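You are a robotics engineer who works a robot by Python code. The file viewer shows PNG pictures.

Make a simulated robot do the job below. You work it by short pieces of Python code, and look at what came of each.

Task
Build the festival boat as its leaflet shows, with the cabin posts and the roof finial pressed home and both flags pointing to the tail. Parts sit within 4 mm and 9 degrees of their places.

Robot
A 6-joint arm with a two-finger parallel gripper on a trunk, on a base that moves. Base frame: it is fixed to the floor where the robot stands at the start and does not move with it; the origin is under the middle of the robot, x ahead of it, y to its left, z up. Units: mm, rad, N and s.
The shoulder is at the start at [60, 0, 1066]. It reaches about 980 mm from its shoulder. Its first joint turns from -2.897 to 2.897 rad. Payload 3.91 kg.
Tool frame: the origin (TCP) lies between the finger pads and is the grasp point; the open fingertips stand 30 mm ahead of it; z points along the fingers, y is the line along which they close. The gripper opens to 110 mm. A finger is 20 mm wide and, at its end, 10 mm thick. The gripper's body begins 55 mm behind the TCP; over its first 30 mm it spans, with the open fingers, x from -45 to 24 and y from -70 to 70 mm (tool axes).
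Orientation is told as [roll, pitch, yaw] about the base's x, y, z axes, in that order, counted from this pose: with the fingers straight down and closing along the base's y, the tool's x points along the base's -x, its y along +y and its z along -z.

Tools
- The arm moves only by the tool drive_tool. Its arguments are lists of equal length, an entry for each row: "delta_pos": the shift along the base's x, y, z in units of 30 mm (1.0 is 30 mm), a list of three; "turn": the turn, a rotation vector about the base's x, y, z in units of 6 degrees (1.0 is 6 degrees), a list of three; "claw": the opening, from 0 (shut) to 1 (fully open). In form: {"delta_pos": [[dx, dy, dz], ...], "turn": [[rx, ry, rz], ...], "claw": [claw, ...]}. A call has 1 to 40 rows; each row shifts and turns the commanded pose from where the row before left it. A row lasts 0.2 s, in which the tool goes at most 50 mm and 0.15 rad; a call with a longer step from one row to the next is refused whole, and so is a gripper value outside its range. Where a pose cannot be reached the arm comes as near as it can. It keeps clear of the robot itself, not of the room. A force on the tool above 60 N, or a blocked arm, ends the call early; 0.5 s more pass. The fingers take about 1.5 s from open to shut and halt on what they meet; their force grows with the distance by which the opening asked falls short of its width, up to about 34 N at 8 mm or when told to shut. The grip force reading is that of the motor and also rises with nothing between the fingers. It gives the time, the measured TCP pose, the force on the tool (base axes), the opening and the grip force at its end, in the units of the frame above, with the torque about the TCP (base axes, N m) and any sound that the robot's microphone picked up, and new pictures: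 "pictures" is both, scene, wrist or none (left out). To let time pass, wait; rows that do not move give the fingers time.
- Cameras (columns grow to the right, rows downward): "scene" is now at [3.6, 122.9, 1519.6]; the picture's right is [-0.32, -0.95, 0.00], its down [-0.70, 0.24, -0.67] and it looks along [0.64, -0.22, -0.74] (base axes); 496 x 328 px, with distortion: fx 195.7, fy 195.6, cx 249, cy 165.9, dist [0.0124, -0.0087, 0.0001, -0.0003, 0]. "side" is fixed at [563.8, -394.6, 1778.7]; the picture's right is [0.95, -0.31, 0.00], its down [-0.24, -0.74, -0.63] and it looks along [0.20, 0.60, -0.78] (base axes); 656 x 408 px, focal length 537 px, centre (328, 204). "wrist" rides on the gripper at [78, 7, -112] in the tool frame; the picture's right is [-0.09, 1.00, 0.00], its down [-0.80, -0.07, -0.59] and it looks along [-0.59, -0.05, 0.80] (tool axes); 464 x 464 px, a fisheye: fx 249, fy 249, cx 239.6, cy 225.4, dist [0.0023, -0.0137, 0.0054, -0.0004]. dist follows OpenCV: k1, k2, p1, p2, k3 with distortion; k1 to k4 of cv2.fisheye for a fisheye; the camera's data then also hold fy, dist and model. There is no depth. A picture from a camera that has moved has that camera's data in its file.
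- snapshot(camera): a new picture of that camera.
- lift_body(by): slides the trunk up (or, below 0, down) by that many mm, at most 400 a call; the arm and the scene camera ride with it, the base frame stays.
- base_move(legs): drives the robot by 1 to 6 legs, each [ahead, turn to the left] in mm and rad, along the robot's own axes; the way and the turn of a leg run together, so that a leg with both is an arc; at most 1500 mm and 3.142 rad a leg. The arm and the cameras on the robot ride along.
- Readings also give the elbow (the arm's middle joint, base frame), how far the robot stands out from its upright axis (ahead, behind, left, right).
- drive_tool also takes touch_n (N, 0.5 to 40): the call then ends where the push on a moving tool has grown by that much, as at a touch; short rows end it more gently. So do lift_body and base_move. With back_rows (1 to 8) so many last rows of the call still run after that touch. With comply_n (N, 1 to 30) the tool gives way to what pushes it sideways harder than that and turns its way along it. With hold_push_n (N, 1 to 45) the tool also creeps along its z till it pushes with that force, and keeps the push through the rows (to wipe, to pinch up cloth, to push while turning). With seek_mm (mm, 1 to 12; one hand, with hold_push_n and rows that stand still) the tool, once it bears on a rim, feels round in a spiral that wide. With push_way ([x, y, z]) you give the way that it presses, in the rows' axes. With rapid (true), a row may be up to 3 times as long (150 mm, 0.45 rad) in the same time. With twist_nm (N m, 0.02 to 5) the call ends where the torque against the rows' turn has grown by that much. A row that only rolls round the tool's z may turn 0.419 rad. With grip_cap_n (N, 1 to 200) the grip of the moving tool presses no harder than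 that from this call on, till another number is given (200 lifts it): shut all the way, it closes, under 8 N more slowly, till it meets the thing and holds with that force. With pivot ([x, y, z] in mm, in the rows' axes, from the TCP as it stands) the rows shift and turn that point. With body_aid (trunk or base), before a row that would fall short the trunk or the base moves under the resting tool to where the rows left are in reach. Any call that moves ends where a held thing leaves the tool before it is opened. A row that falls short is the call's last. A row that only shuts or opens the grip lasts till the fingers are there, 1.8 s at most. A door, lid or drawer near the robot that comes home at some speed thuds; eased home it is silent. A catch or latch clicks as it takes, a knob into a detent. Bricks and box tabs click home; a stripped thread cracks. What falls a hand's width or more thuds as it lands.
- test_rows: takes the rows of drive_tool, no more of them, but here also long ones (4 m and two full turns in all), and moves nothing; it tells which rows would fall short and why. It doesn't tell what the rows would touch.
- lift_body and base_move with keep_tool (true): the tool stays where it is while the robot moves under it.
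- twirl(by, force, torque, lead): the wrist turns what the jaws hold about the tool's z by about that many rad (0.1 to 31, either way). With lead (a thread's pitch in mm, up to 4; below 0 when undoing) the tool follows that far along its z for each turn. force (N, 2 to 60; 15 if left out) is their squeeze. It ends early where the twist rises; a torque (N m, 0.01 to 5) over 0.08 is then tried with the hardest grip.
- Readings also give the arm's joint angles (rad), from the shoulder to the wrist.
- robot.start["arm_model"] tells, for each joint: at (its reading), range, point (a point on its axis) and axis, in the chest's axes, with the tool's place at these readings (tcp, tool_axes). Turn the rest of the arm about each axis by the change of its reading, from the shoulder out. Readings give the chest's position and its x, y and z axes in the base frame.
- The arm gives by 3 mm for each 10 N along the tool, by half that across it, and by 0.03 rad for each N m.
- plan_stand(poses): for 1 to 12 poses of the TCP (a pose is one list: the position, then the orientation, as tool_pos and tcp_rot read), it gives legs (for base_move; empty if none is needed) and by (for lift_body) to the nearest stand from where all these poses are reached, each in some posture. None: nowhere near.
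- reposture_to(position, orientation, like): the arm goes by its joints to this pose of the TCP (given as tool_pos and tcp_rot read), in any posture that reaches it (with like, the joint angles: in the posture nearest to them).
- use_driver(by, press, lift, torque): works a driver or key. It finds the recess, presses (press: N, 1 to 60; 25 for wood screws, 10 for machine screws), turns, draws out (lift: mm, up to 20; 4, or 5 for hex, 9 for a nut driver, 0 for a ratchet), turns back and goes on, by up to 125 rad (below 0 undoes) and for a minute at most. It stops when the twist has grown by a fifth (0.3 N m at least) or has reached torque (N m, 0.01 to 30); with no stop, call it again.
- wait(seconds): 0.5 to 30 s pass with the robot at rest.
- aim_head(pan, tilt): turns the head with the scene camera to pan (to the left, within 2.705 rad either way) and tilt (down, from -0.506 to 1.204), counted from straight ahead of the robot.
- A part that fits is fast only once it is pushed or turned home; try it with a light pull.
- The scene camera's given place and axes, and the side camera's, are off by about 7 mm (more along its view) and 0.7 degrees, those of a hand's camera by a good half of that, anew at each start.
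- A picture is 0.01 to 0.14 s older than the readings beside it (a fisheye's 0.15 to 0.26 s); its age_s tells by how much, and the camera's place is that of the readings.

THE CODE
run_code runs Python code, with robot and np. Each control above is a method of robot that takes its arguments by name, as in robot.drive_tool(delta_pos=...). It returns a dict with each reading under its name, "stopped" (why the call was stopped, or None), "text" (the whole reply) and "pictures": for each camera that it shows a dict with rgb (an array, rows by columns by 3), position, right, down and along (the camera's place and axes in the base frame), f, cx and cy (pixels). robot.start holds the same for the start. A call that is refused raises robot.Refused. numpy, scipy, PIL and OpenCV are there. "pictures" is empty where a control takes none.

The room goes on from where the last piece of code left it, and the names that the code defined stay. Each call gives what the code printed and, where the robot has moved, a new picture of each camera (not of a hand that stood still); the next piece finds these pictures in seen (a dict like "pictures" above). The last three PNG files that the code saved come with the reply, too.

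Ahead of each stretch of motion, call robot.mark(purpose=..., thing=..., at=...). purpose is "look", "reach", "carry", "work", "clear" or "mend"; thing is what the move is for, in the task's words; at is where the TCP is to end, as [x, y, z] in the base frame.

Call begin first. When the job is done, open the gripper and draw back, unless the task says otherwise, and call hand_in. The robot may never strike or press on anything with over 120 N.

Request:
begin()

```text
The code runs in /workdir/runs/start0.
time_s: 0.0
tool_pos: [431.3, -233.9, 1092.3]
tcp_rot: [-0.001, 0.001, 0.001]
force: [-0.1, 0.0, 0.9]
moment: [-0.02, 0.01, 0.02]
opening: 110.0
gripper_force: 0.0
joint angles: [0.564, 0.162, 0.0, 1.946, 0.0, 1.035, -0.564]
elbow: [146.4, -56.1, 1452.8]
trunk travel left (down, up): [-491.0, 119.0]
robot x, y, heading: [-1.0, 0.5, -0.003]
stands out: [488.0, 260.0, 263.0, 305.0]
chest position: [0.7, -0.9, 1065.7]
chest axes: [[1.0, 0.0, -0.0001], [0.0, 1.0, 0.0], [0.0001, 0.0, 1.0]]
head pan, tilt: [-0.326, 0.836]
at 0 s; pictures: scene, wrist, side
```

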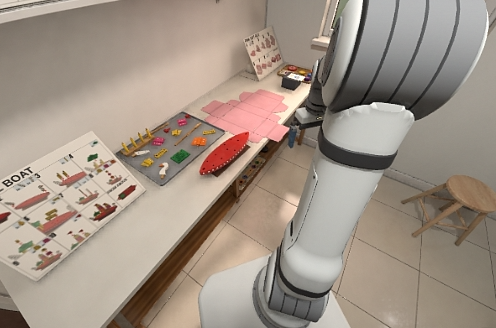

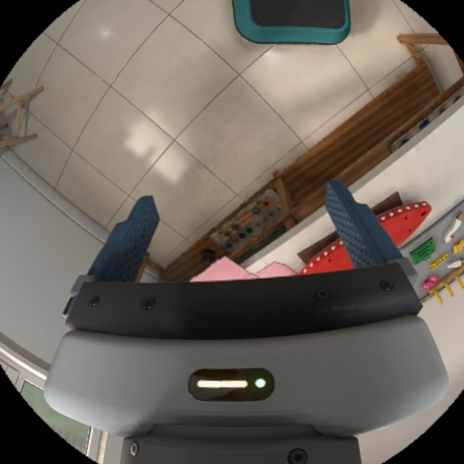

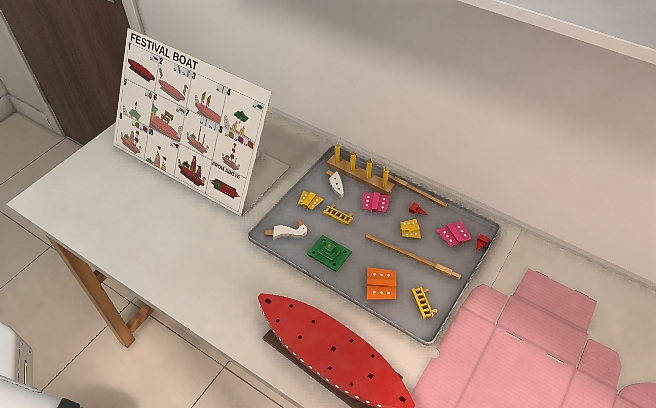

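```python
from PIL import Image
import cv2, os
print(robot.start.keys())
for k,v in robot.start.items():
    if k not in('pictures',): print(k, v)
for c,p in robot.start['pictures'].items():
    print(c,{k:v for k,v in p.items() if k!='rgb'}, p['rgb'].shape)
P=robot.start['pictures']
def crop(p,box,s,name):
    rgb = p['rgb'] if isinstance(p,dict) else p
    im=Image.fromarray(rgb).crop(box)
    im=im.resize((int(im.width*s),int(im.height*s)),Image.LANCZOS); im.save(name)
crop(P['side'],(100,15,290,225),5,'a.png')
crop(P['side'],(240,130,510,408),4,'b.png')
crop(P['scene'],(0,110,260,290),4,'c.png')
```

```text
dict_keys(['stopped', 'text', 'time_s', 'tool_pos', 'tcp_rot', 'force', 'moment', 'opening', 'gripper_force', 'joint angles', 'elbow', 'trunk travel left (down, up)', 'robot x, y, heading', 'stands out', 'chest position', 'chest axes', 'head pan, tilt', 'pictures', 'arm_model'])
stopped None
text time_s: 0.0
tool_pos: [431.3, -233.9, 1092.3]
tcp_rot: [-0.001, 0.001, 0.001]
force: [-0.1, 0.0, 0.9]
moment: [-0.02, 0.01, 0.02]
opening: 110.0
gripper_force: 0.0
joint angles: [0.564, 0.162, 0.0, 1.946, 0.0, 1.035, -0.564]
elbow: [146.4, -56.1, 1452.8]
trunk travel left (down, up): [-491.0, 119.0]
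robot x, y, heading: [-1.0, 0.5, -0.003]
stands out: [488.0, 260.0, 263.0, 305.0]
chest position: [0.7, -0.9, 1065.7]
chest axes: [[1.0, 0.0, -0.0001], [0.0, 1.0, 0.0], [0.0001, 0.0, 1.0]]
head pan, tilt: [-0.326, 0.836]
time_s 0.0
tool_pos [431.3, -233.9, 1092.3]
tcp_rot [-0.001, 0.001, 0.001]
force [-0.1, 0.0, 0.9]
moment [-0.02, 0.01, 0.02]
opening 110.0
gripper_force 0.0
joint angles [0.564, 0.162, 0.0, 1.946, 0.0, 1.035, -0.564]
elbow [146.4, -56.1, 1452.8]
trunk travel left (down, up) [-491.0, 119.0]
robot x, y, heading [-1.0, 0.5, -0.003]
stands out [488.0, 260.0, 263.0, 305.0]
chest position [0.7, -0.9, 1065.7]
chest axes [[1.0, 0.0, -0.0001], [0.0, 1.0, 0.0], [0.0001, 0.0, 1.0]]
head pan, tilt [-0.326, 0.836]
arm_model {'at': [0.56339, 0.16197, 0.0, 1.94534, 0.0, 1.03411, -0.56339], 'range': [[-2.86234, 2.86234], [-1.46608, 2.05949], [0.0, 0.0], [0.03491, 2.56563], [-2.86234, 2.86234], [-2.00713, 2.00713], [-3.00197, 3.00197]], 'point': [[59.9, 0.0, -159.8], [59.9, 0.0, 0.2], [76.3, -10.3, 118.6], [146.0, -54.4, 388.8], [248.3, -119.0, 360.8], [431.1, -234.5, 232.2], [431.2, -234.5, 162.2]], 'axis': [[0.0001, 0.0, -1.0], [0.5341, 0.8454, 0.0], [0.0, 0.0, 0.0], [0.5341, 0.8454, 0.0], [0.7267, -0.459, -0.5111], [0.5341, 0.8454, 0.0], [0.0001, -0.0001, -1.0]], 'slides': [False, False, False, False, False, False, False], 'tcp': [431.2, -234.5, 27.2], 'tool_axes': [[-1.0, 0.0, -0.0001], [0.0, 1.0, -0.0001], [0.0001, -0.0001, -1.0]]}
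scene {'position': array([   3.6,  122.9, 1519.6]), 'right': array([-0.321 , -0.9471,  0.    ]), 'down': array([-0.7024,  0.2381, -0.6708]), 'along': array([ 0.6353, -0.2154, -0.7416]), 'f': 195.7, 'cx': 249.0, 'cy': 165.9, 'fy': 195.6, 'dist': array([ 0.0124, -0.0087,  0.0001, -0.0003,  0.    ]), 'model': 'radial', 'age_s': 0.04} (328, 496, 3)
wrist {'position': array([ 352.8, -227.9, 1204.4]), 'right': array([8.92e-02, 9.96e-01, 8.00e-04]), 'down': array([ 0.8012, -0.0722,  0.594 ]), 'along': array([ 0.5917, -0.0523, -0.8044]), 'f': 249.0, 'cx': 239.6, 'cy': 225.4, 'fy': 249.0, 'dist': array([ 0.0023, -0.0137,  0.0054, -0.0004]), 'model': 'fisheye', 'age_s': 0.173} (464, 464, 3)
side {'position': array([ 563.8, -394.6, 1778.7]), 'right': array([ 0.95  , -0.3124,  0.    ]), 'down': array([-0.243 , -0.7391, -0.6283]), 'along': array([ 0.1962,  0.5968, -0.778 ]), 'f': 537.0, 'cx': 328.0, 'cy': 204.0, 'age_s': 0.07} (408, 656, 3)
at 0 s; pictures: a.png, b.png, c.png
```

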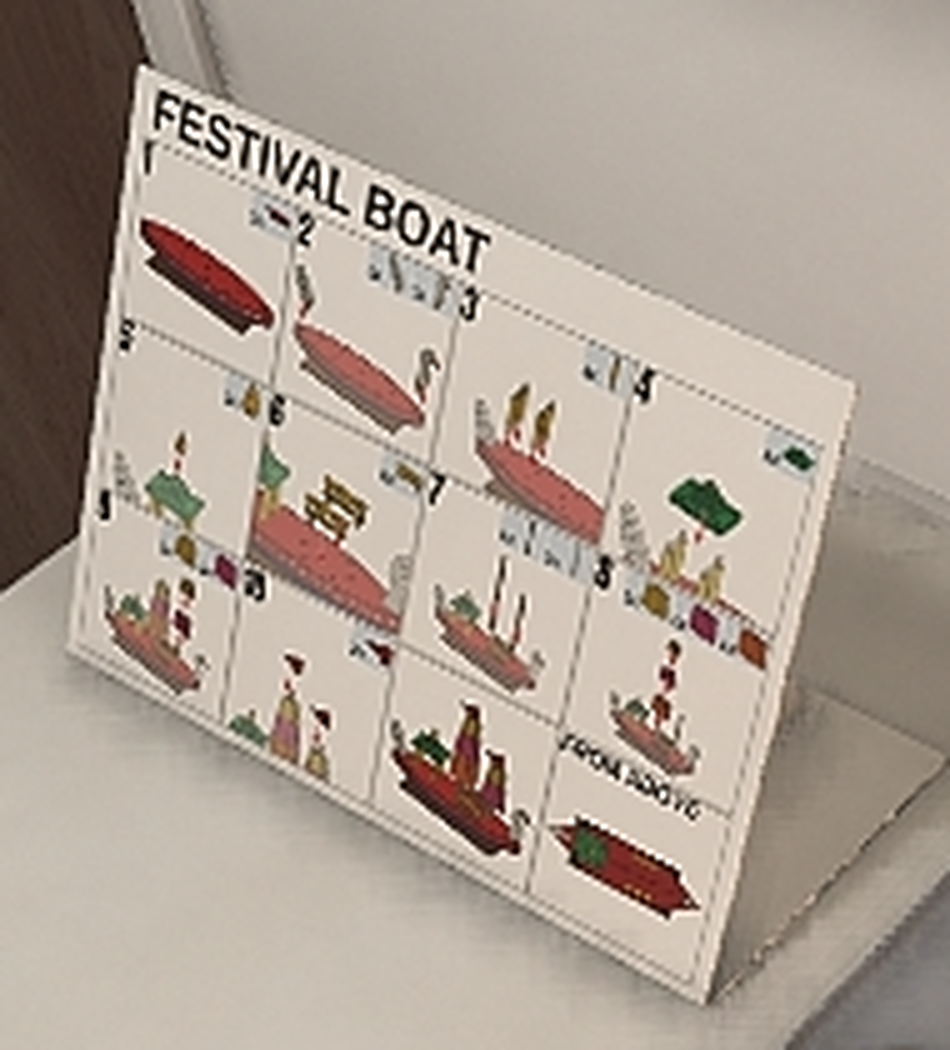

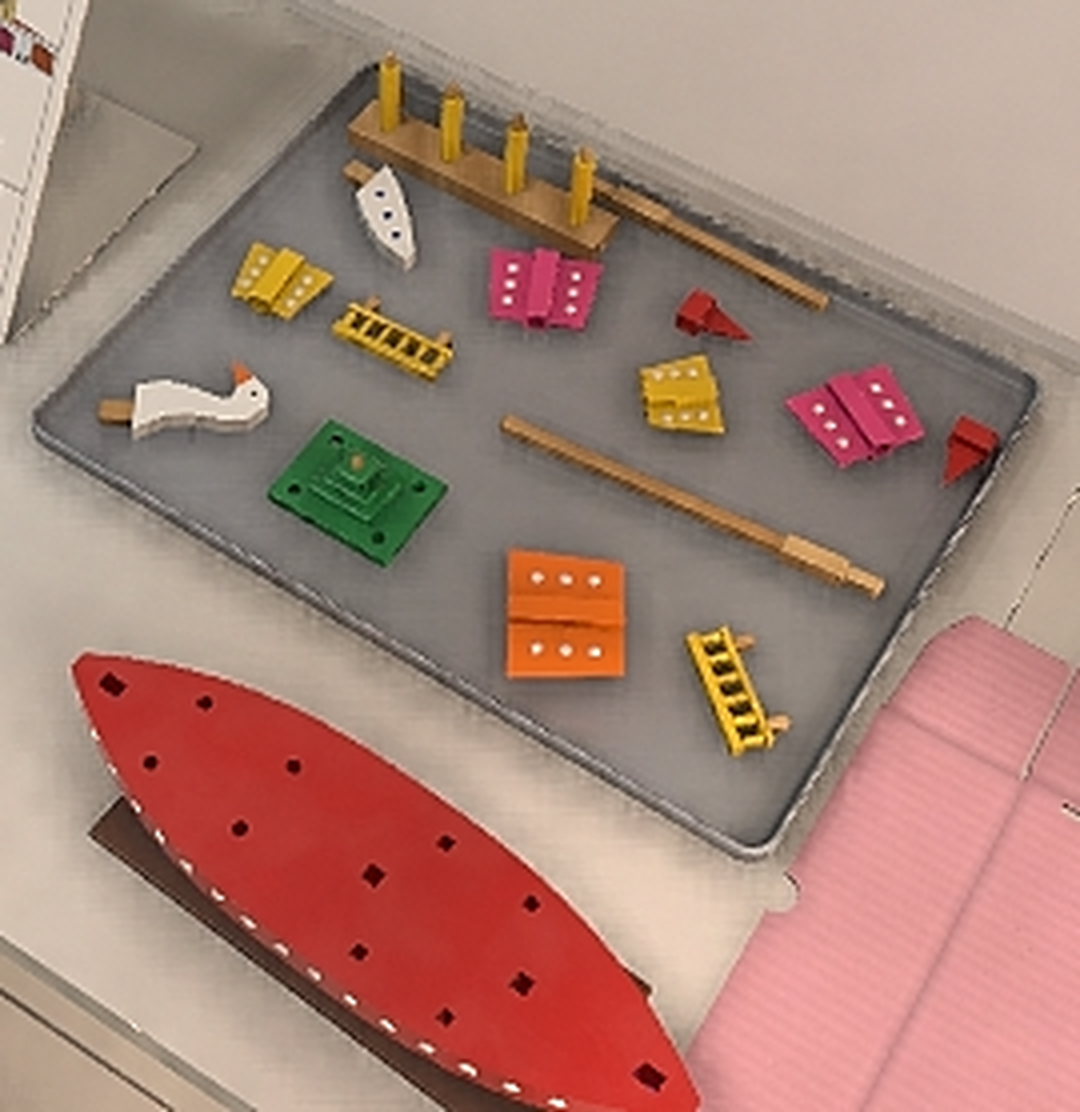

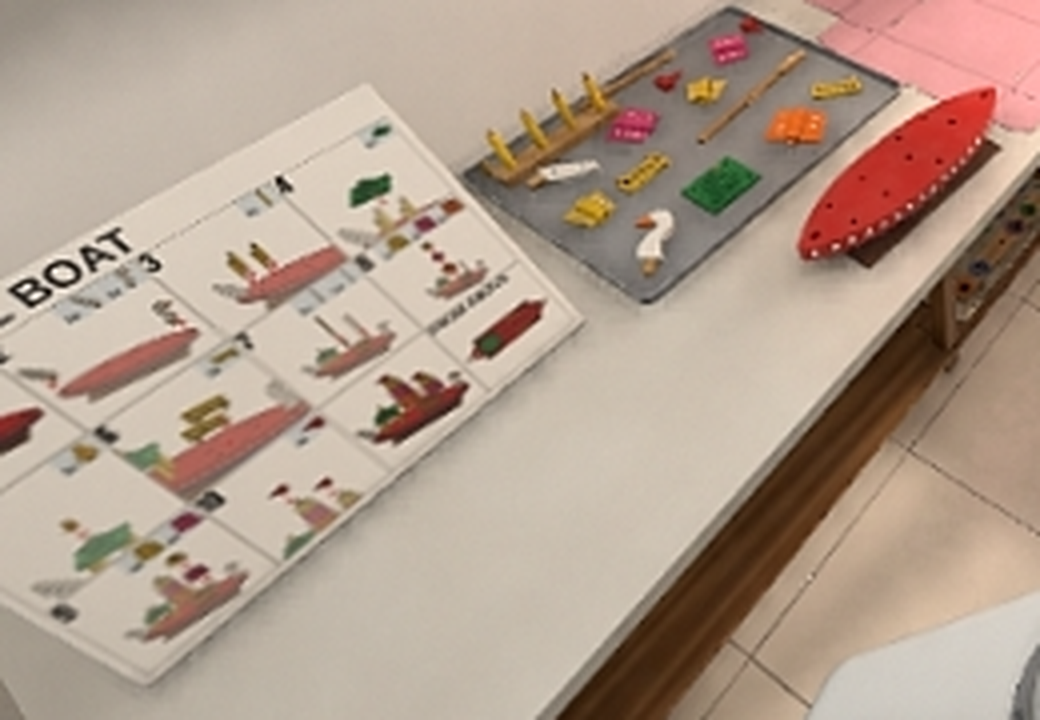

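```python
import numpy as np
from scipy.spatial.transform import Rotation as Rot
from scipy.optimize import least_squares
np.set_printoptions(precision=2,suppress=True,linewidth=150)
def camR(p): return np.array([p['right'],p['down'],p['along']],float)
def proj(p,X):
    X=np.atleast_2d(np.array(X,float)); c=(X-p['position'])@camR(p).T
    m=p.get('model'); fx=p['f']; fy=p.get('fy',fx)
    if m=='fisheye':
        r=np.hypot(c[:,0],c[:,1]); th=np.arctan2(r,c[:,2]); k=p['dist']
        td=th*(1+k[0]*th**2+k[1]*th**4+k[2]*th**6+k[3]*th**8)
        s=td/np.maximum(r,1e-9); x=c[:,0]*s; y=c[:,1]*s
    else:
        x=c[:,0]/c[:,2]; y=c[:,1]/c[:,2]
        if m=='radial':
            k1,k2,p1,p2,k3=p['dist']; r2=x*x+y*y; g=1+k1*r2+k2*r2**2+k3*r2**3
            x,y=x*g+2*p1*x*y+p2*(r2+2*x*x), y*g+p1*(r2+2*y*y)+2*p2*x*y
    return np.c_[fx*x+p['cx'],fy*y+p['cy']]
def ray(p,uv):
    uv=np.atleast_2d(np.array(uv,float)); m=p.get('model'); fx=p['f']; fy=p.get('fy',fx)
    x=(uv[:,0]-p['cx'])/fx; y=(uv[:,1]-p['cy'])/fy
    if m=='fisheye':
        td=np.hypot(x,y); th=td.copy(); k=p['dist']
        for _ in range(20): th=td/(1+k[0]*th**2+k[1]*th**4+k[2]*th**6+k[3]*th**8)
        s=np.sin(th)/np.maximum(td,1e-9); d=np.c_[x*s,y*s,np.cos(th)]
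    else:
        if m=='radial':
            k1,k2,p1,p2,k3=p['dist']; x0,y0=x.copy(),y.copy()
            for _ in range(20):
                r2=x*x+y*y; g=1+k1*r2+k2*r2**2+k3*r2**3
                x,y=(x0-2*p1*x*y-p2*(r2+2*x*x))/g,(y0-p1*(r2+2*y*y)-2*p2*x*y)/g
        d=np.c_[x,y,np.ones_like(x)]
    d=d@camR(p); return d/np.linalg.norm(d,axis=1)[:,None]
def onz(p,uv,z):
    d=ray(p,uv); o=np.array(p['position'],float); return o+d*((z-o[2])/d[:,2])[:,None]
def tri(obs):
    A=np.zeros((3,3)); b=np.zeros(3); L=[]
    for p,uv in obs:
        d=ray(p,uv)[0]; M=np.eye(3)-np.outer(d,d); A+=M; b+=M@p['position']; L.append((M,p['position']))
    X=np.linalg.solve(A,b); return X,[round(float(np.linalg.norm(M@(X-o))),1) for M,o in L]
S=P['side']; C=P['scene']
def sb(x,y): return (240+x/4-.5,130+y/4-.5)
def sc(x,y): return (x/4-.5,110+y/4-.5)
for n,a,b in [('tray near-left',(35,425),(645,302)),('tray near-right',(760,855),(900,85)),('tray far-right',(1035,380),(730,8)),('roof',(357,470),(722,180)),('orange',(566,610),(797,124)),('hull tail',(80,662),(803,250)),('mast hole',(373,875),(908,157)),('post top',(390,58),(490,132)),('post4 top',(586,152),(588,75))]:
    print(n,tri([(S,sb(*a)),(C,sc(*b))]))
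a=robot.snapshot(camera='side'); b=robot.snapshot(camera='side')
print(a.keys())
print(np.abs(a['pictures']['side']['rgb'].astype(float)-b['pictures']['side']['rgb']).mean())
```

```text
tray near-left (array([614.8 , 319.42, 819.  ]), [7.2, 7.2])
tray near-right (array([884.34, -37.82, 830.27]), [8.6, 8.6])
tray far-right (array([1143.52,  166.93,  837.82]), [9.9, 9.9])
roof (array([768.55, 221.3 , 835.21]), [3.7, 3.7])
orange (array([845.98, 113.45, 831.  ]), [7.9, 7.9])
hull tail (array([601.45, 143.17, 857.3 ]), [4.9, 4.9])
mast hole (array([702.8 ,  -4.91, 862.53]), [7.5, 7.5])
post top (array([867.54, 460.87, 894.05]), [9.6, 9.6])
post4 top (array([947.39, 352.59, 895.42]), [8.4, 8.4])
dict_keys(['stopped', 'text', 'taken', 'pictures'])
0.8406264945002391
at 0 s; pictures: none, as the robot has not moved
```

```python
def avg(cam,n=12):
    ps=[robot.snapshot(camera=cam)['pictures'][cam] for _ in range(n)]
    p=dict(ps[-1]); p['f32']=np.mean([q['rgb'].astype(np.float32) for q in ps],0); p['rgb']=p['f32'].round().astype(np.uint8); return p
S0=avg('side',24); C0=avg('scene',12)
src=np.float32([[100+140/5,15+67/5],[100+857/5,15+383/5],[100+707/5,15+1003/5],[100+67/5,15+650/5]])-.5
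W,H=1400,1100
M=cv2.getPerspectiveTransform(src,np.float32([[0,0],[W,0],[W,H],[0,H]]))
im=cv2.warpPerspective(S0['f32'],M,(W,H),flags=cv2.INTER_CUBIC)
Image.fromarray(np.clip(im,0,255).astype(np.uint8)).save('a.png')
crop(S0,(310,135,410,235),11,'b.png')
crop(S0,(400,185,500,285),11,'c.png')
```

```text
at 0 s; pictures: a.png, b.png, c.png
```

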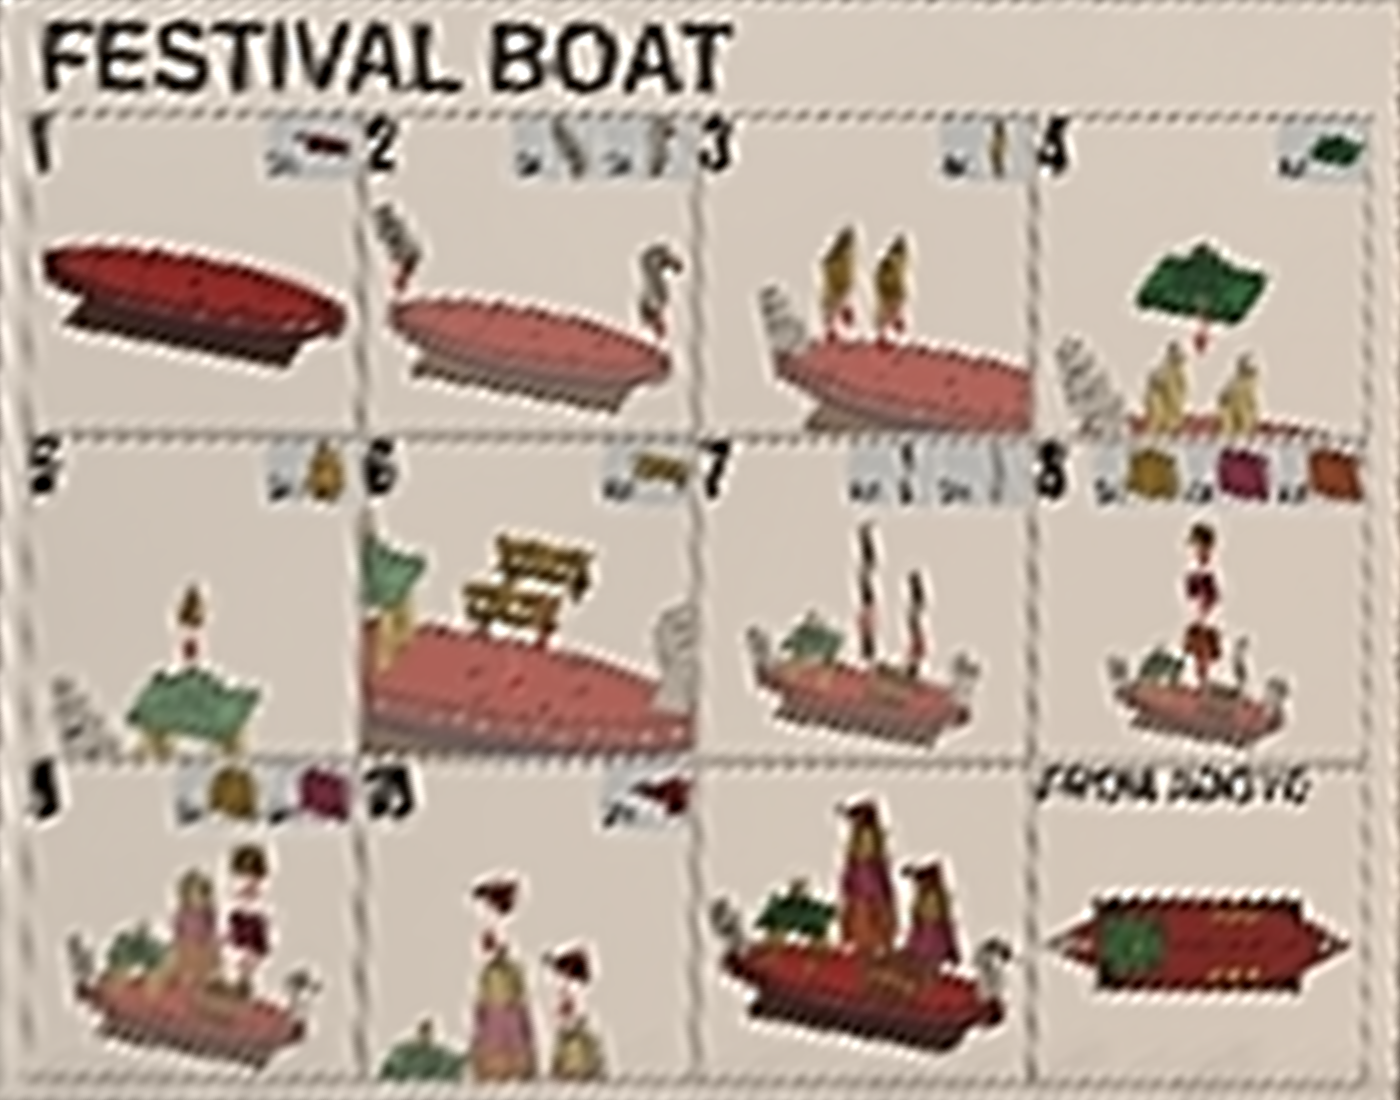

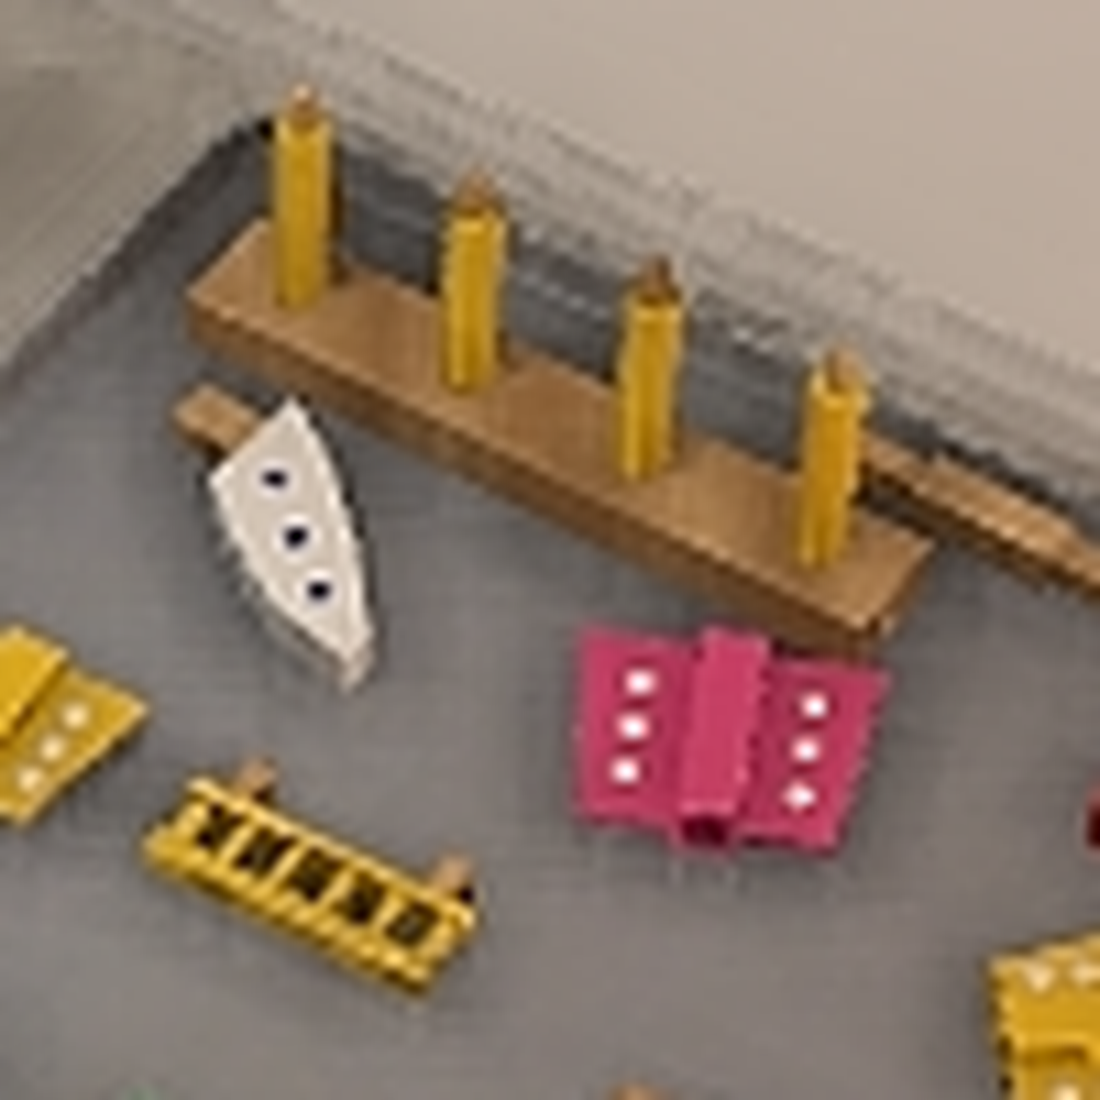

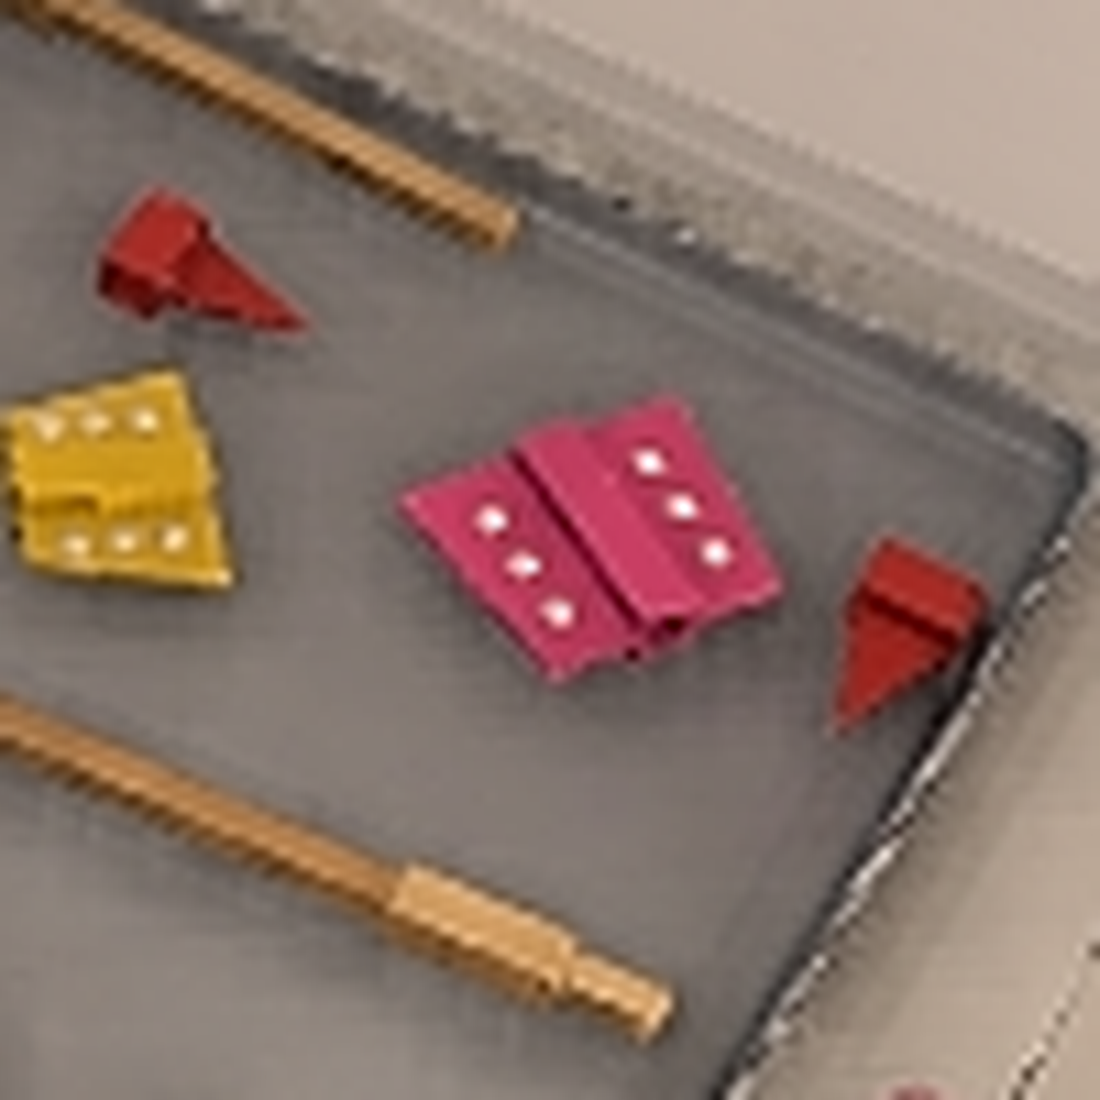

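```python
def ortho(p,z,x0,x1,y0,y1,s,name=None,grid=50,R2=np.eye(2),o=(0,0)):
    # picture: up=+x, left=+y
    xs=np.arange(x1,x0,-1/s); ys=np.arange(y1,y0,-1/s)
    X,Y=np.meshgrid(xs,ys,indexing='ij'); XY=np.c_[X.ravel(),Y.ravel()]@R2.T+o
    uv=proj(p,np.c_[XY,np.full(X.size,z)]).astype(np.float32)
    im=cv2.remap(p['rgb'],uv[:,0].reshape(X.shape),uv[:,1].reshape(X.shape),cv2.INTER_CUBIC)
    if grid:
        ov=im.copy()
        for x in np.arange(np.ceil(x0/grid)*grid,x1,grid):
            r=int(round((x1-x)*s)); cv2.line(ov,(0,r),(im.shape[1],r),(0,255,255),1)
        for y in np.arange(np.ceil(y0/grid)*grid,y1,grid):
            c=int(round((y1-y)*s)); cv2.line(ov,(c,0),(c,im.shape[0]),(0,255,255),1)
        im=cv2.addWeighted(im,.75,ov,.25,0)
        for x in np.arange(np.ceil(x0/grid)*grid,x1,grid): cv2.putText(im,str(int(x)),(2,int((x1-x)*s)-2),0,.4,(0,0,255),1)
        for y in np.arange(np.ceil(y0/grid)*grid,y1,grid): cv2.putText(im,str(int(y)),(int((y1-y)*s)+2,12),0,.4,(0,0,255),1)
    if name: Image.fromarray(im).save(name)
    return im
ortho(S0,822,150,1300,-400,900,0.9,'a.png',100)
ortho(C0,822,0,1300,-600,900,0.8,'b.png',100)
crop(C0,(100,0,496,328),3,'c.png')
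```

```text
at 0 s; pictures: a.png, b.png, c.png
```

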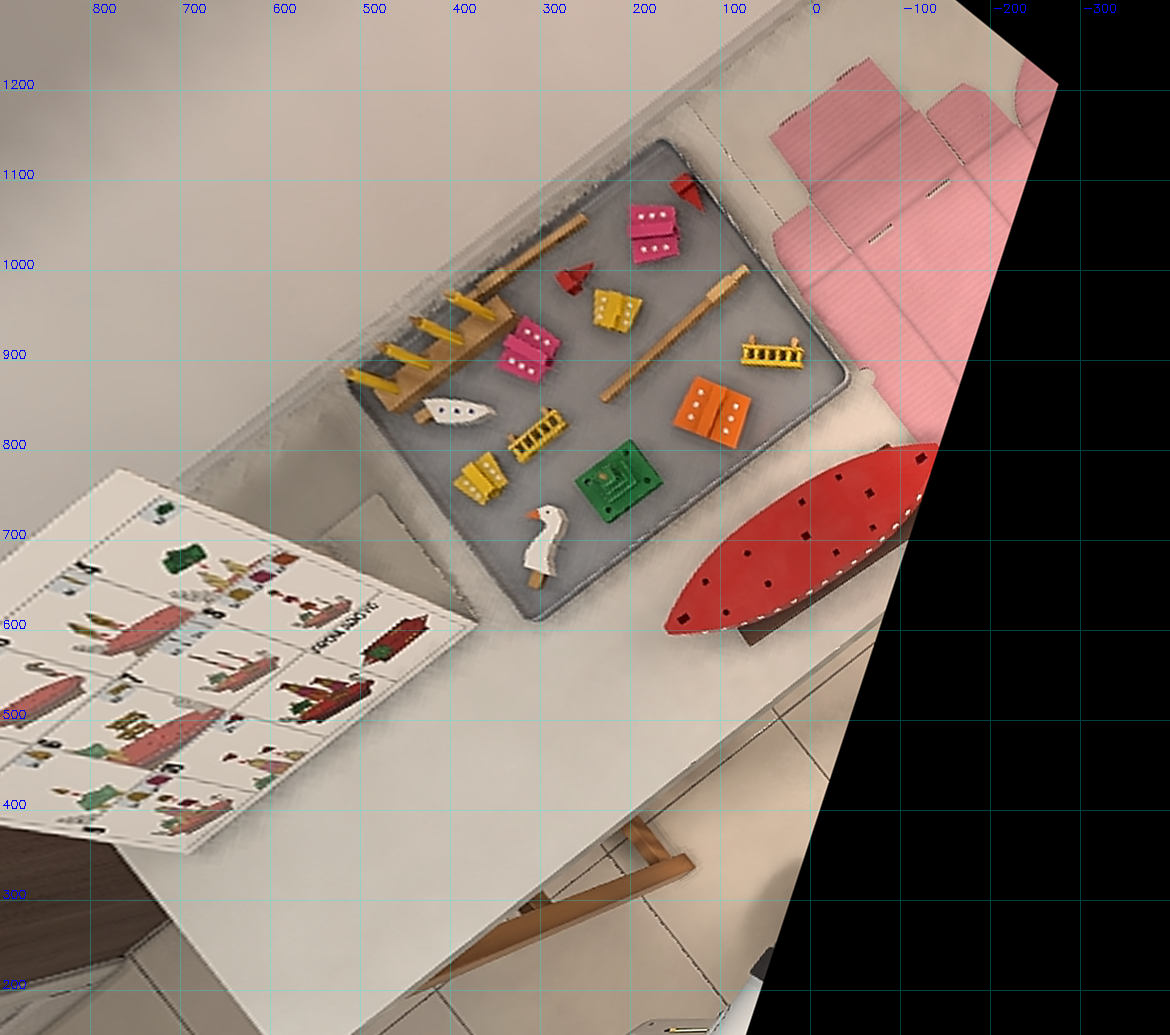

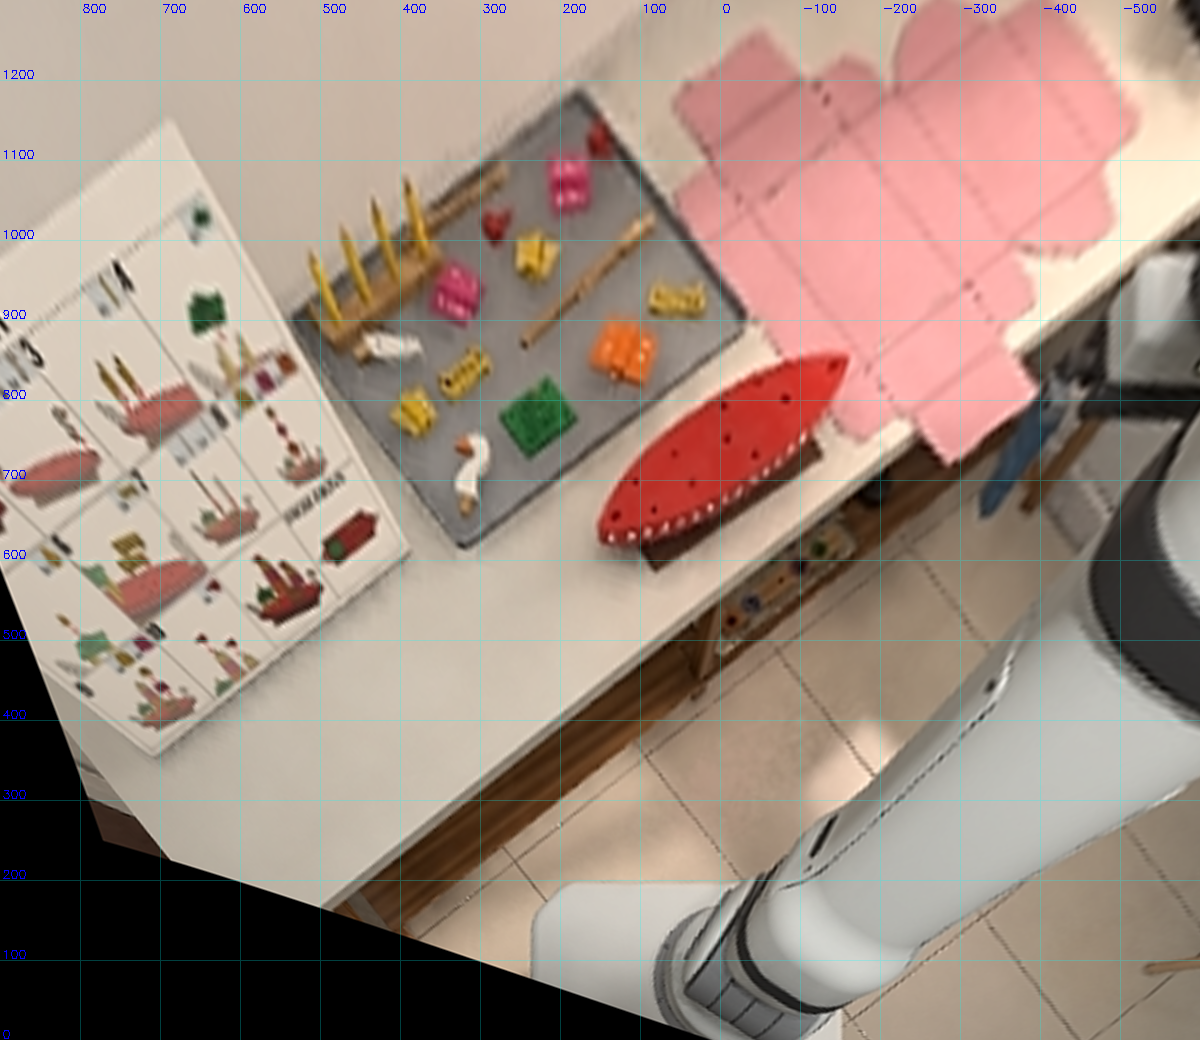

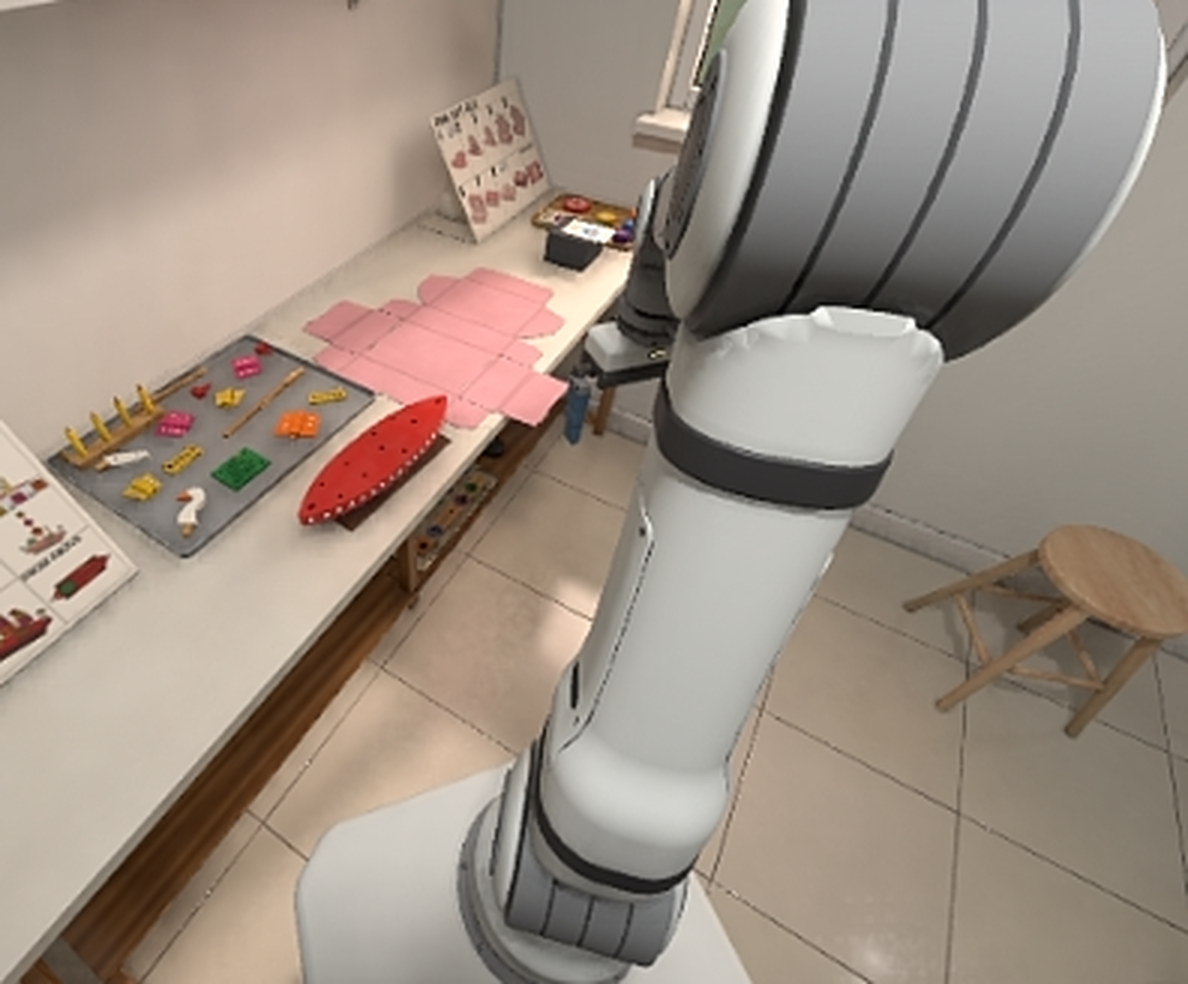

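```python
AM=robot.start['arm_model']
JI=[0,1,3,4,5,6]
qat=np.array(AM['at'])[JI]; rng=np.array(AM['range'])[JI]
pts=np.array(AM['point'])[JI]; axs=np.array(AM['axis'])[JI]; axs=axs/np.linalg.norm(axs,axis=1)[:,None]
def rv(a,t): return Rot.from_rotvec(np.array(a,float)*t).as_matrix()
def rodr(a,t):
    K=np.array([[0,-a[2],a[1]],[a[2],0,-a[0]],[-a[1],a[0],0]]); return np.eye(3)+np.sin(t)*K+(1-np.cos(t))*K@K
def fk_c(q,full=False):
    R=np.eye(3); t=np.zeros(3); Ps=[];As=[]
    for i in range(6):
        Ps.append(R@pts[i]+t); As.append(R@axs[i])
        Ri=rodr(axs[i],q[i]-qat[i]); t=R@(pts[i]-Ri@pts[i])+t; R=R@Ri
    p=R@np.array(AM['tcp'])+t; Rt=R@np.array(AM['tool_axes']).T
    return (p,Rt,np.array(Ps),np.array(As)) if full else (p,Rt)
p,R,Ps,As=fk_c(np.zeros(6),True); print(p,R,Ps,As,sep='\n')
Image.fromarray(S0['rgb']).resize((1312,816),Image.LANCZOS).save('a.png')
crop(C0,(0,0,260,140),5,'b.png')
```

```text
[ 59.9    0.13 975.02]
[[ 1.  0.  0.]
 [-0.  1.  0.]
 [-0. -0.  1.]]
[[  59.9     0.   -159.8 ]
 [  59.9     0.01    0.2 ]
 [  97.74    0.02  400.14]
 [  59.96    0.06  518.44]
 [  59.96    0.06  770.02]
 [  59.89    0.12  840.02]]
[[ 0.  0. -1.]
 [ 0.  1. -0.]
 [ 0.  1. -0.]
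 [-0.  0.  1.]
 [ 0.  1. -0.]
 [ 0.  0.  1.]]
at 0 s; pictures: a.png, b.png
```

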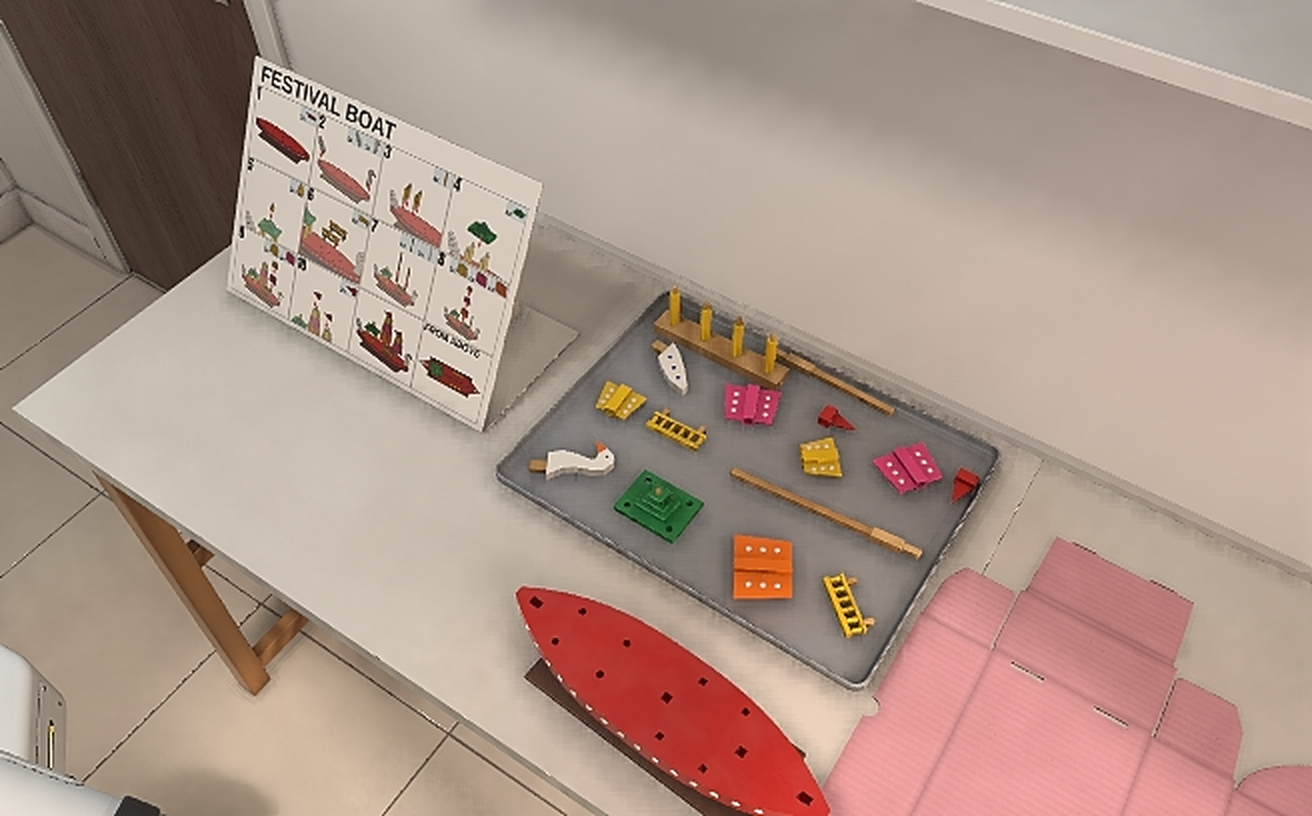

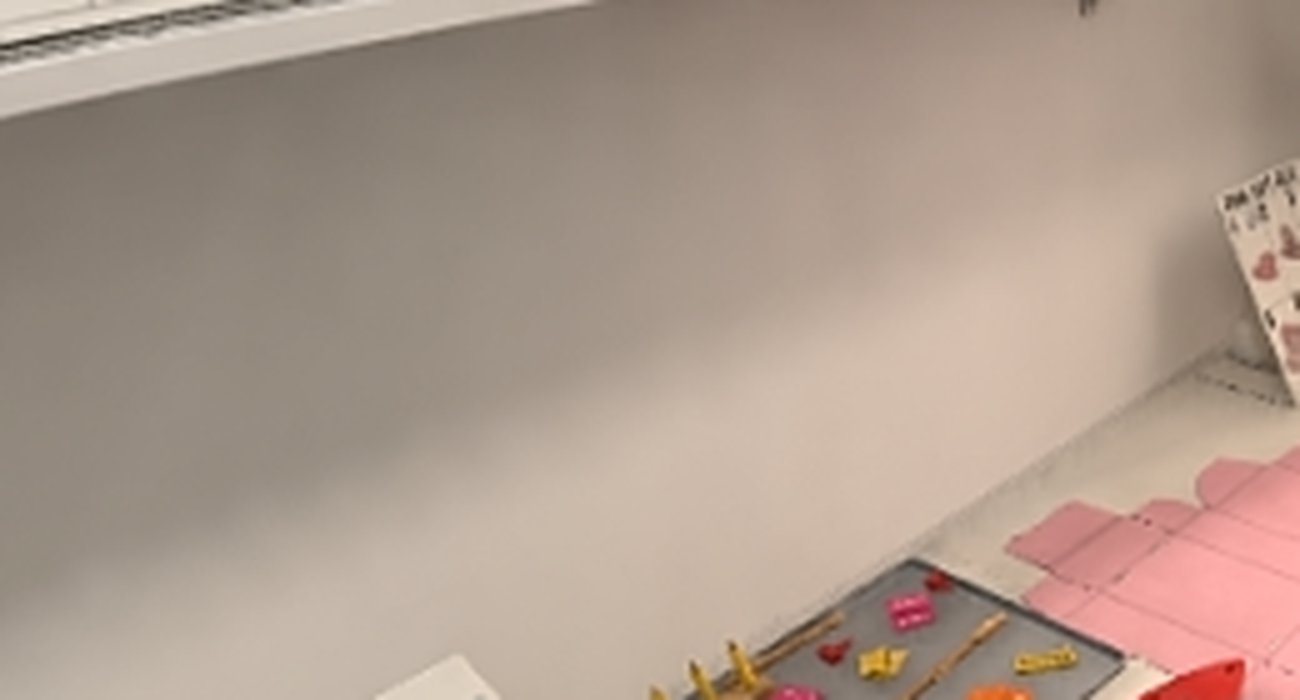

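```python
th=np.radians(38.2); Nn=np.array([np.cos(th),np.sin(th),0]); Ll=np.array([-np.sin(th),np.cos(th),0]); Z=np.array([0,0,1.])
def nl(X): X=np.atleast_2d(X); return np.c_[X@Nn,X@Ll,X[:,2]]
def plane(p,a,b):
    d=ray(p,[a,b]); n=np.cross(d[0],d[1]); n/=np.linalg.norm(n); return n,n@p['position']
n1,d1=plane(S0,(458,0),(656,64))
for uv in [(0,24),(120,0)]:
    d=ray(C0,uv)[0]; t=(d1-n1@C0['position'])/(n1@d); print('shelf',nl(C0['position']+t*d))
print('edge',nl(onz(S0,[(6,206),(200,334),(303,407)],822)))
print('back',nl(onz(S0,[(272,108),(521,229),(655,292)],822)))
print('leaflet',nl(onz(S0,[(113,145),(241,215),(289,167)],822)), nl(tri([(S0,(271,91)),(C0,(91.5,131))])[0]))
print('leg',nl(onz(S0,[(128,347)],0)), nl(onz(C0,[(237,202)],0)))
# analytic model
def Rz(t): c,s=np.cos(t),np.sin(t); return np.array([[c,-s,0],[s,c,0],[0,0,1]])
def Ry(t): c,s=np.cos(t),np.sin(t); return np.array([[c,0,s],[0,1,0],[-s,0,c]])
def Rx(t): c,s=np.cos(t),np.sin(t); return np.array([[1,0,0],[0,c,-s],[0,s,c]])
E0=np.array([37.8,0,400.]); F0=np.array([-37.8,0,370.]); LT=205.
L1=np.linalg.norm(E0); L2=np.linalg.norm(F0); a1=np.arctan2(E0[0],E0[2]); a2=np.arctan2(F0[0],F0[2])
def fk(q,B):  # B=(x,y,heading,chest z)
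    Rb=Rz(B[2]); sh=np.array([B[0],B[1],B[3]])+Rb@[60,0,0]
    R=Rb@Rz(-q[0])@Ry(q[1]); el=sh+R@E0; R=R@Ry(q[2]); w=el+R@F0
    R=R@Rz(q[3])@Ry(q[4])@Rz(q[5]); return w+LT*R[:,2],R,el,w
def wrap(a): return (a+np.pi)%(2*np.pi)-np.pi
def ik(p,R,B):
    Rb=Rz(B[2]); sh=np.array([B[0],B[1],B[3]])+Rb@[60,0,0]
    w=Rb.T@(p-LT*R[:,2]-sh); d=np.linalg.norm(w)
    c=(d*d-L1*L1-L2*L2)/(2*L1*L2)
    if abs(c)>1: return []
    b=np.arccos(c); q1=-np.arctan2(w[1],w[0]); ph=np.arctan2(np.hypot(w[0],w[1]),w[2])
    t1=ph-np.arctan2(L2*np.sin(b),L1+L2*np.cos(b)); q2=t1-a1; q3=b+a1-a2
    M=(Rb@Rz(-q1)@Ry(q2+q3)).T@R; out=[]
    for s in (1,-1):
        q5=s*np.arccos(np.clip(M[2,2],-1,1)); q4=np.arctan2(s*M[1,2],s*M[0,2]); q6=np.arctan2(s*M[2,1],-s*M[2,0])
        out.append(np.array([q1,q2,q3,q4,q5,q6]))
    return out
def margin(q): return np.min(np.minimum(q-rng[:,0],rng[:,1]-q)-np.array([0,0,0,0,0,0]))
R0=np.diag([-1.,1,-1])
def rpy2R(e): return Rot.from_euler('xyz',e).as_matrix()@R0
def R2rpy(R): return Rot.from_matrix(R@R0.T).as_euler('xyz')
print(ik(np.array(robot.start['tool_pos']),rpy2R(robot.start['tcp_rot']),(0,0,0,1066)), qat)
```

```text
shelf [[ 804.07  -36.77 1416.66]]
shelf [[ 799.82 -323.35 1419.78]]
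edge [[ 430.78  377.89  822.  ]
 [ 440.22 -204.13  822.  ]
 [ 436.93 -448.03  822.  ]]
back [[1034.61   76.37  822.  ]
 [1019.12 -625.29  822.  ]
 [1017.89 -908.67  822.  ]]
leaflet [[702.24 324.27 822.  ]
 [707.5  -85.61 822.  ]
 [886.2  -88.64 822.  ]] [[ 864.91  -75.64 1071.56]]
leg [[471.1  363.42  -0.  ]] [[ 680.71 -632.78    0.  ]]
[array([ 0.56,  0.16,  1.95, -0.  ,  1.03, -0.56]), array([ 0.56,  0.16,  1.95,  3.14, -1.03,  2.58])] [ 0.56  0.16  1.95  0.    1.03 -0.56]
at 0 s; pictures: none, as the robot has not moved
```

```python
RT=np.array([Nn[:2],Ll[:2]]).T
ortho(S0,832,640,1040,-610,-110,2.6,'a.png',50,RT);
ortho(S0,862,440,660,-640,-220,3,'b.png',50,RT);
```

```text
at 0 s; pictures: a.png, b.png
```

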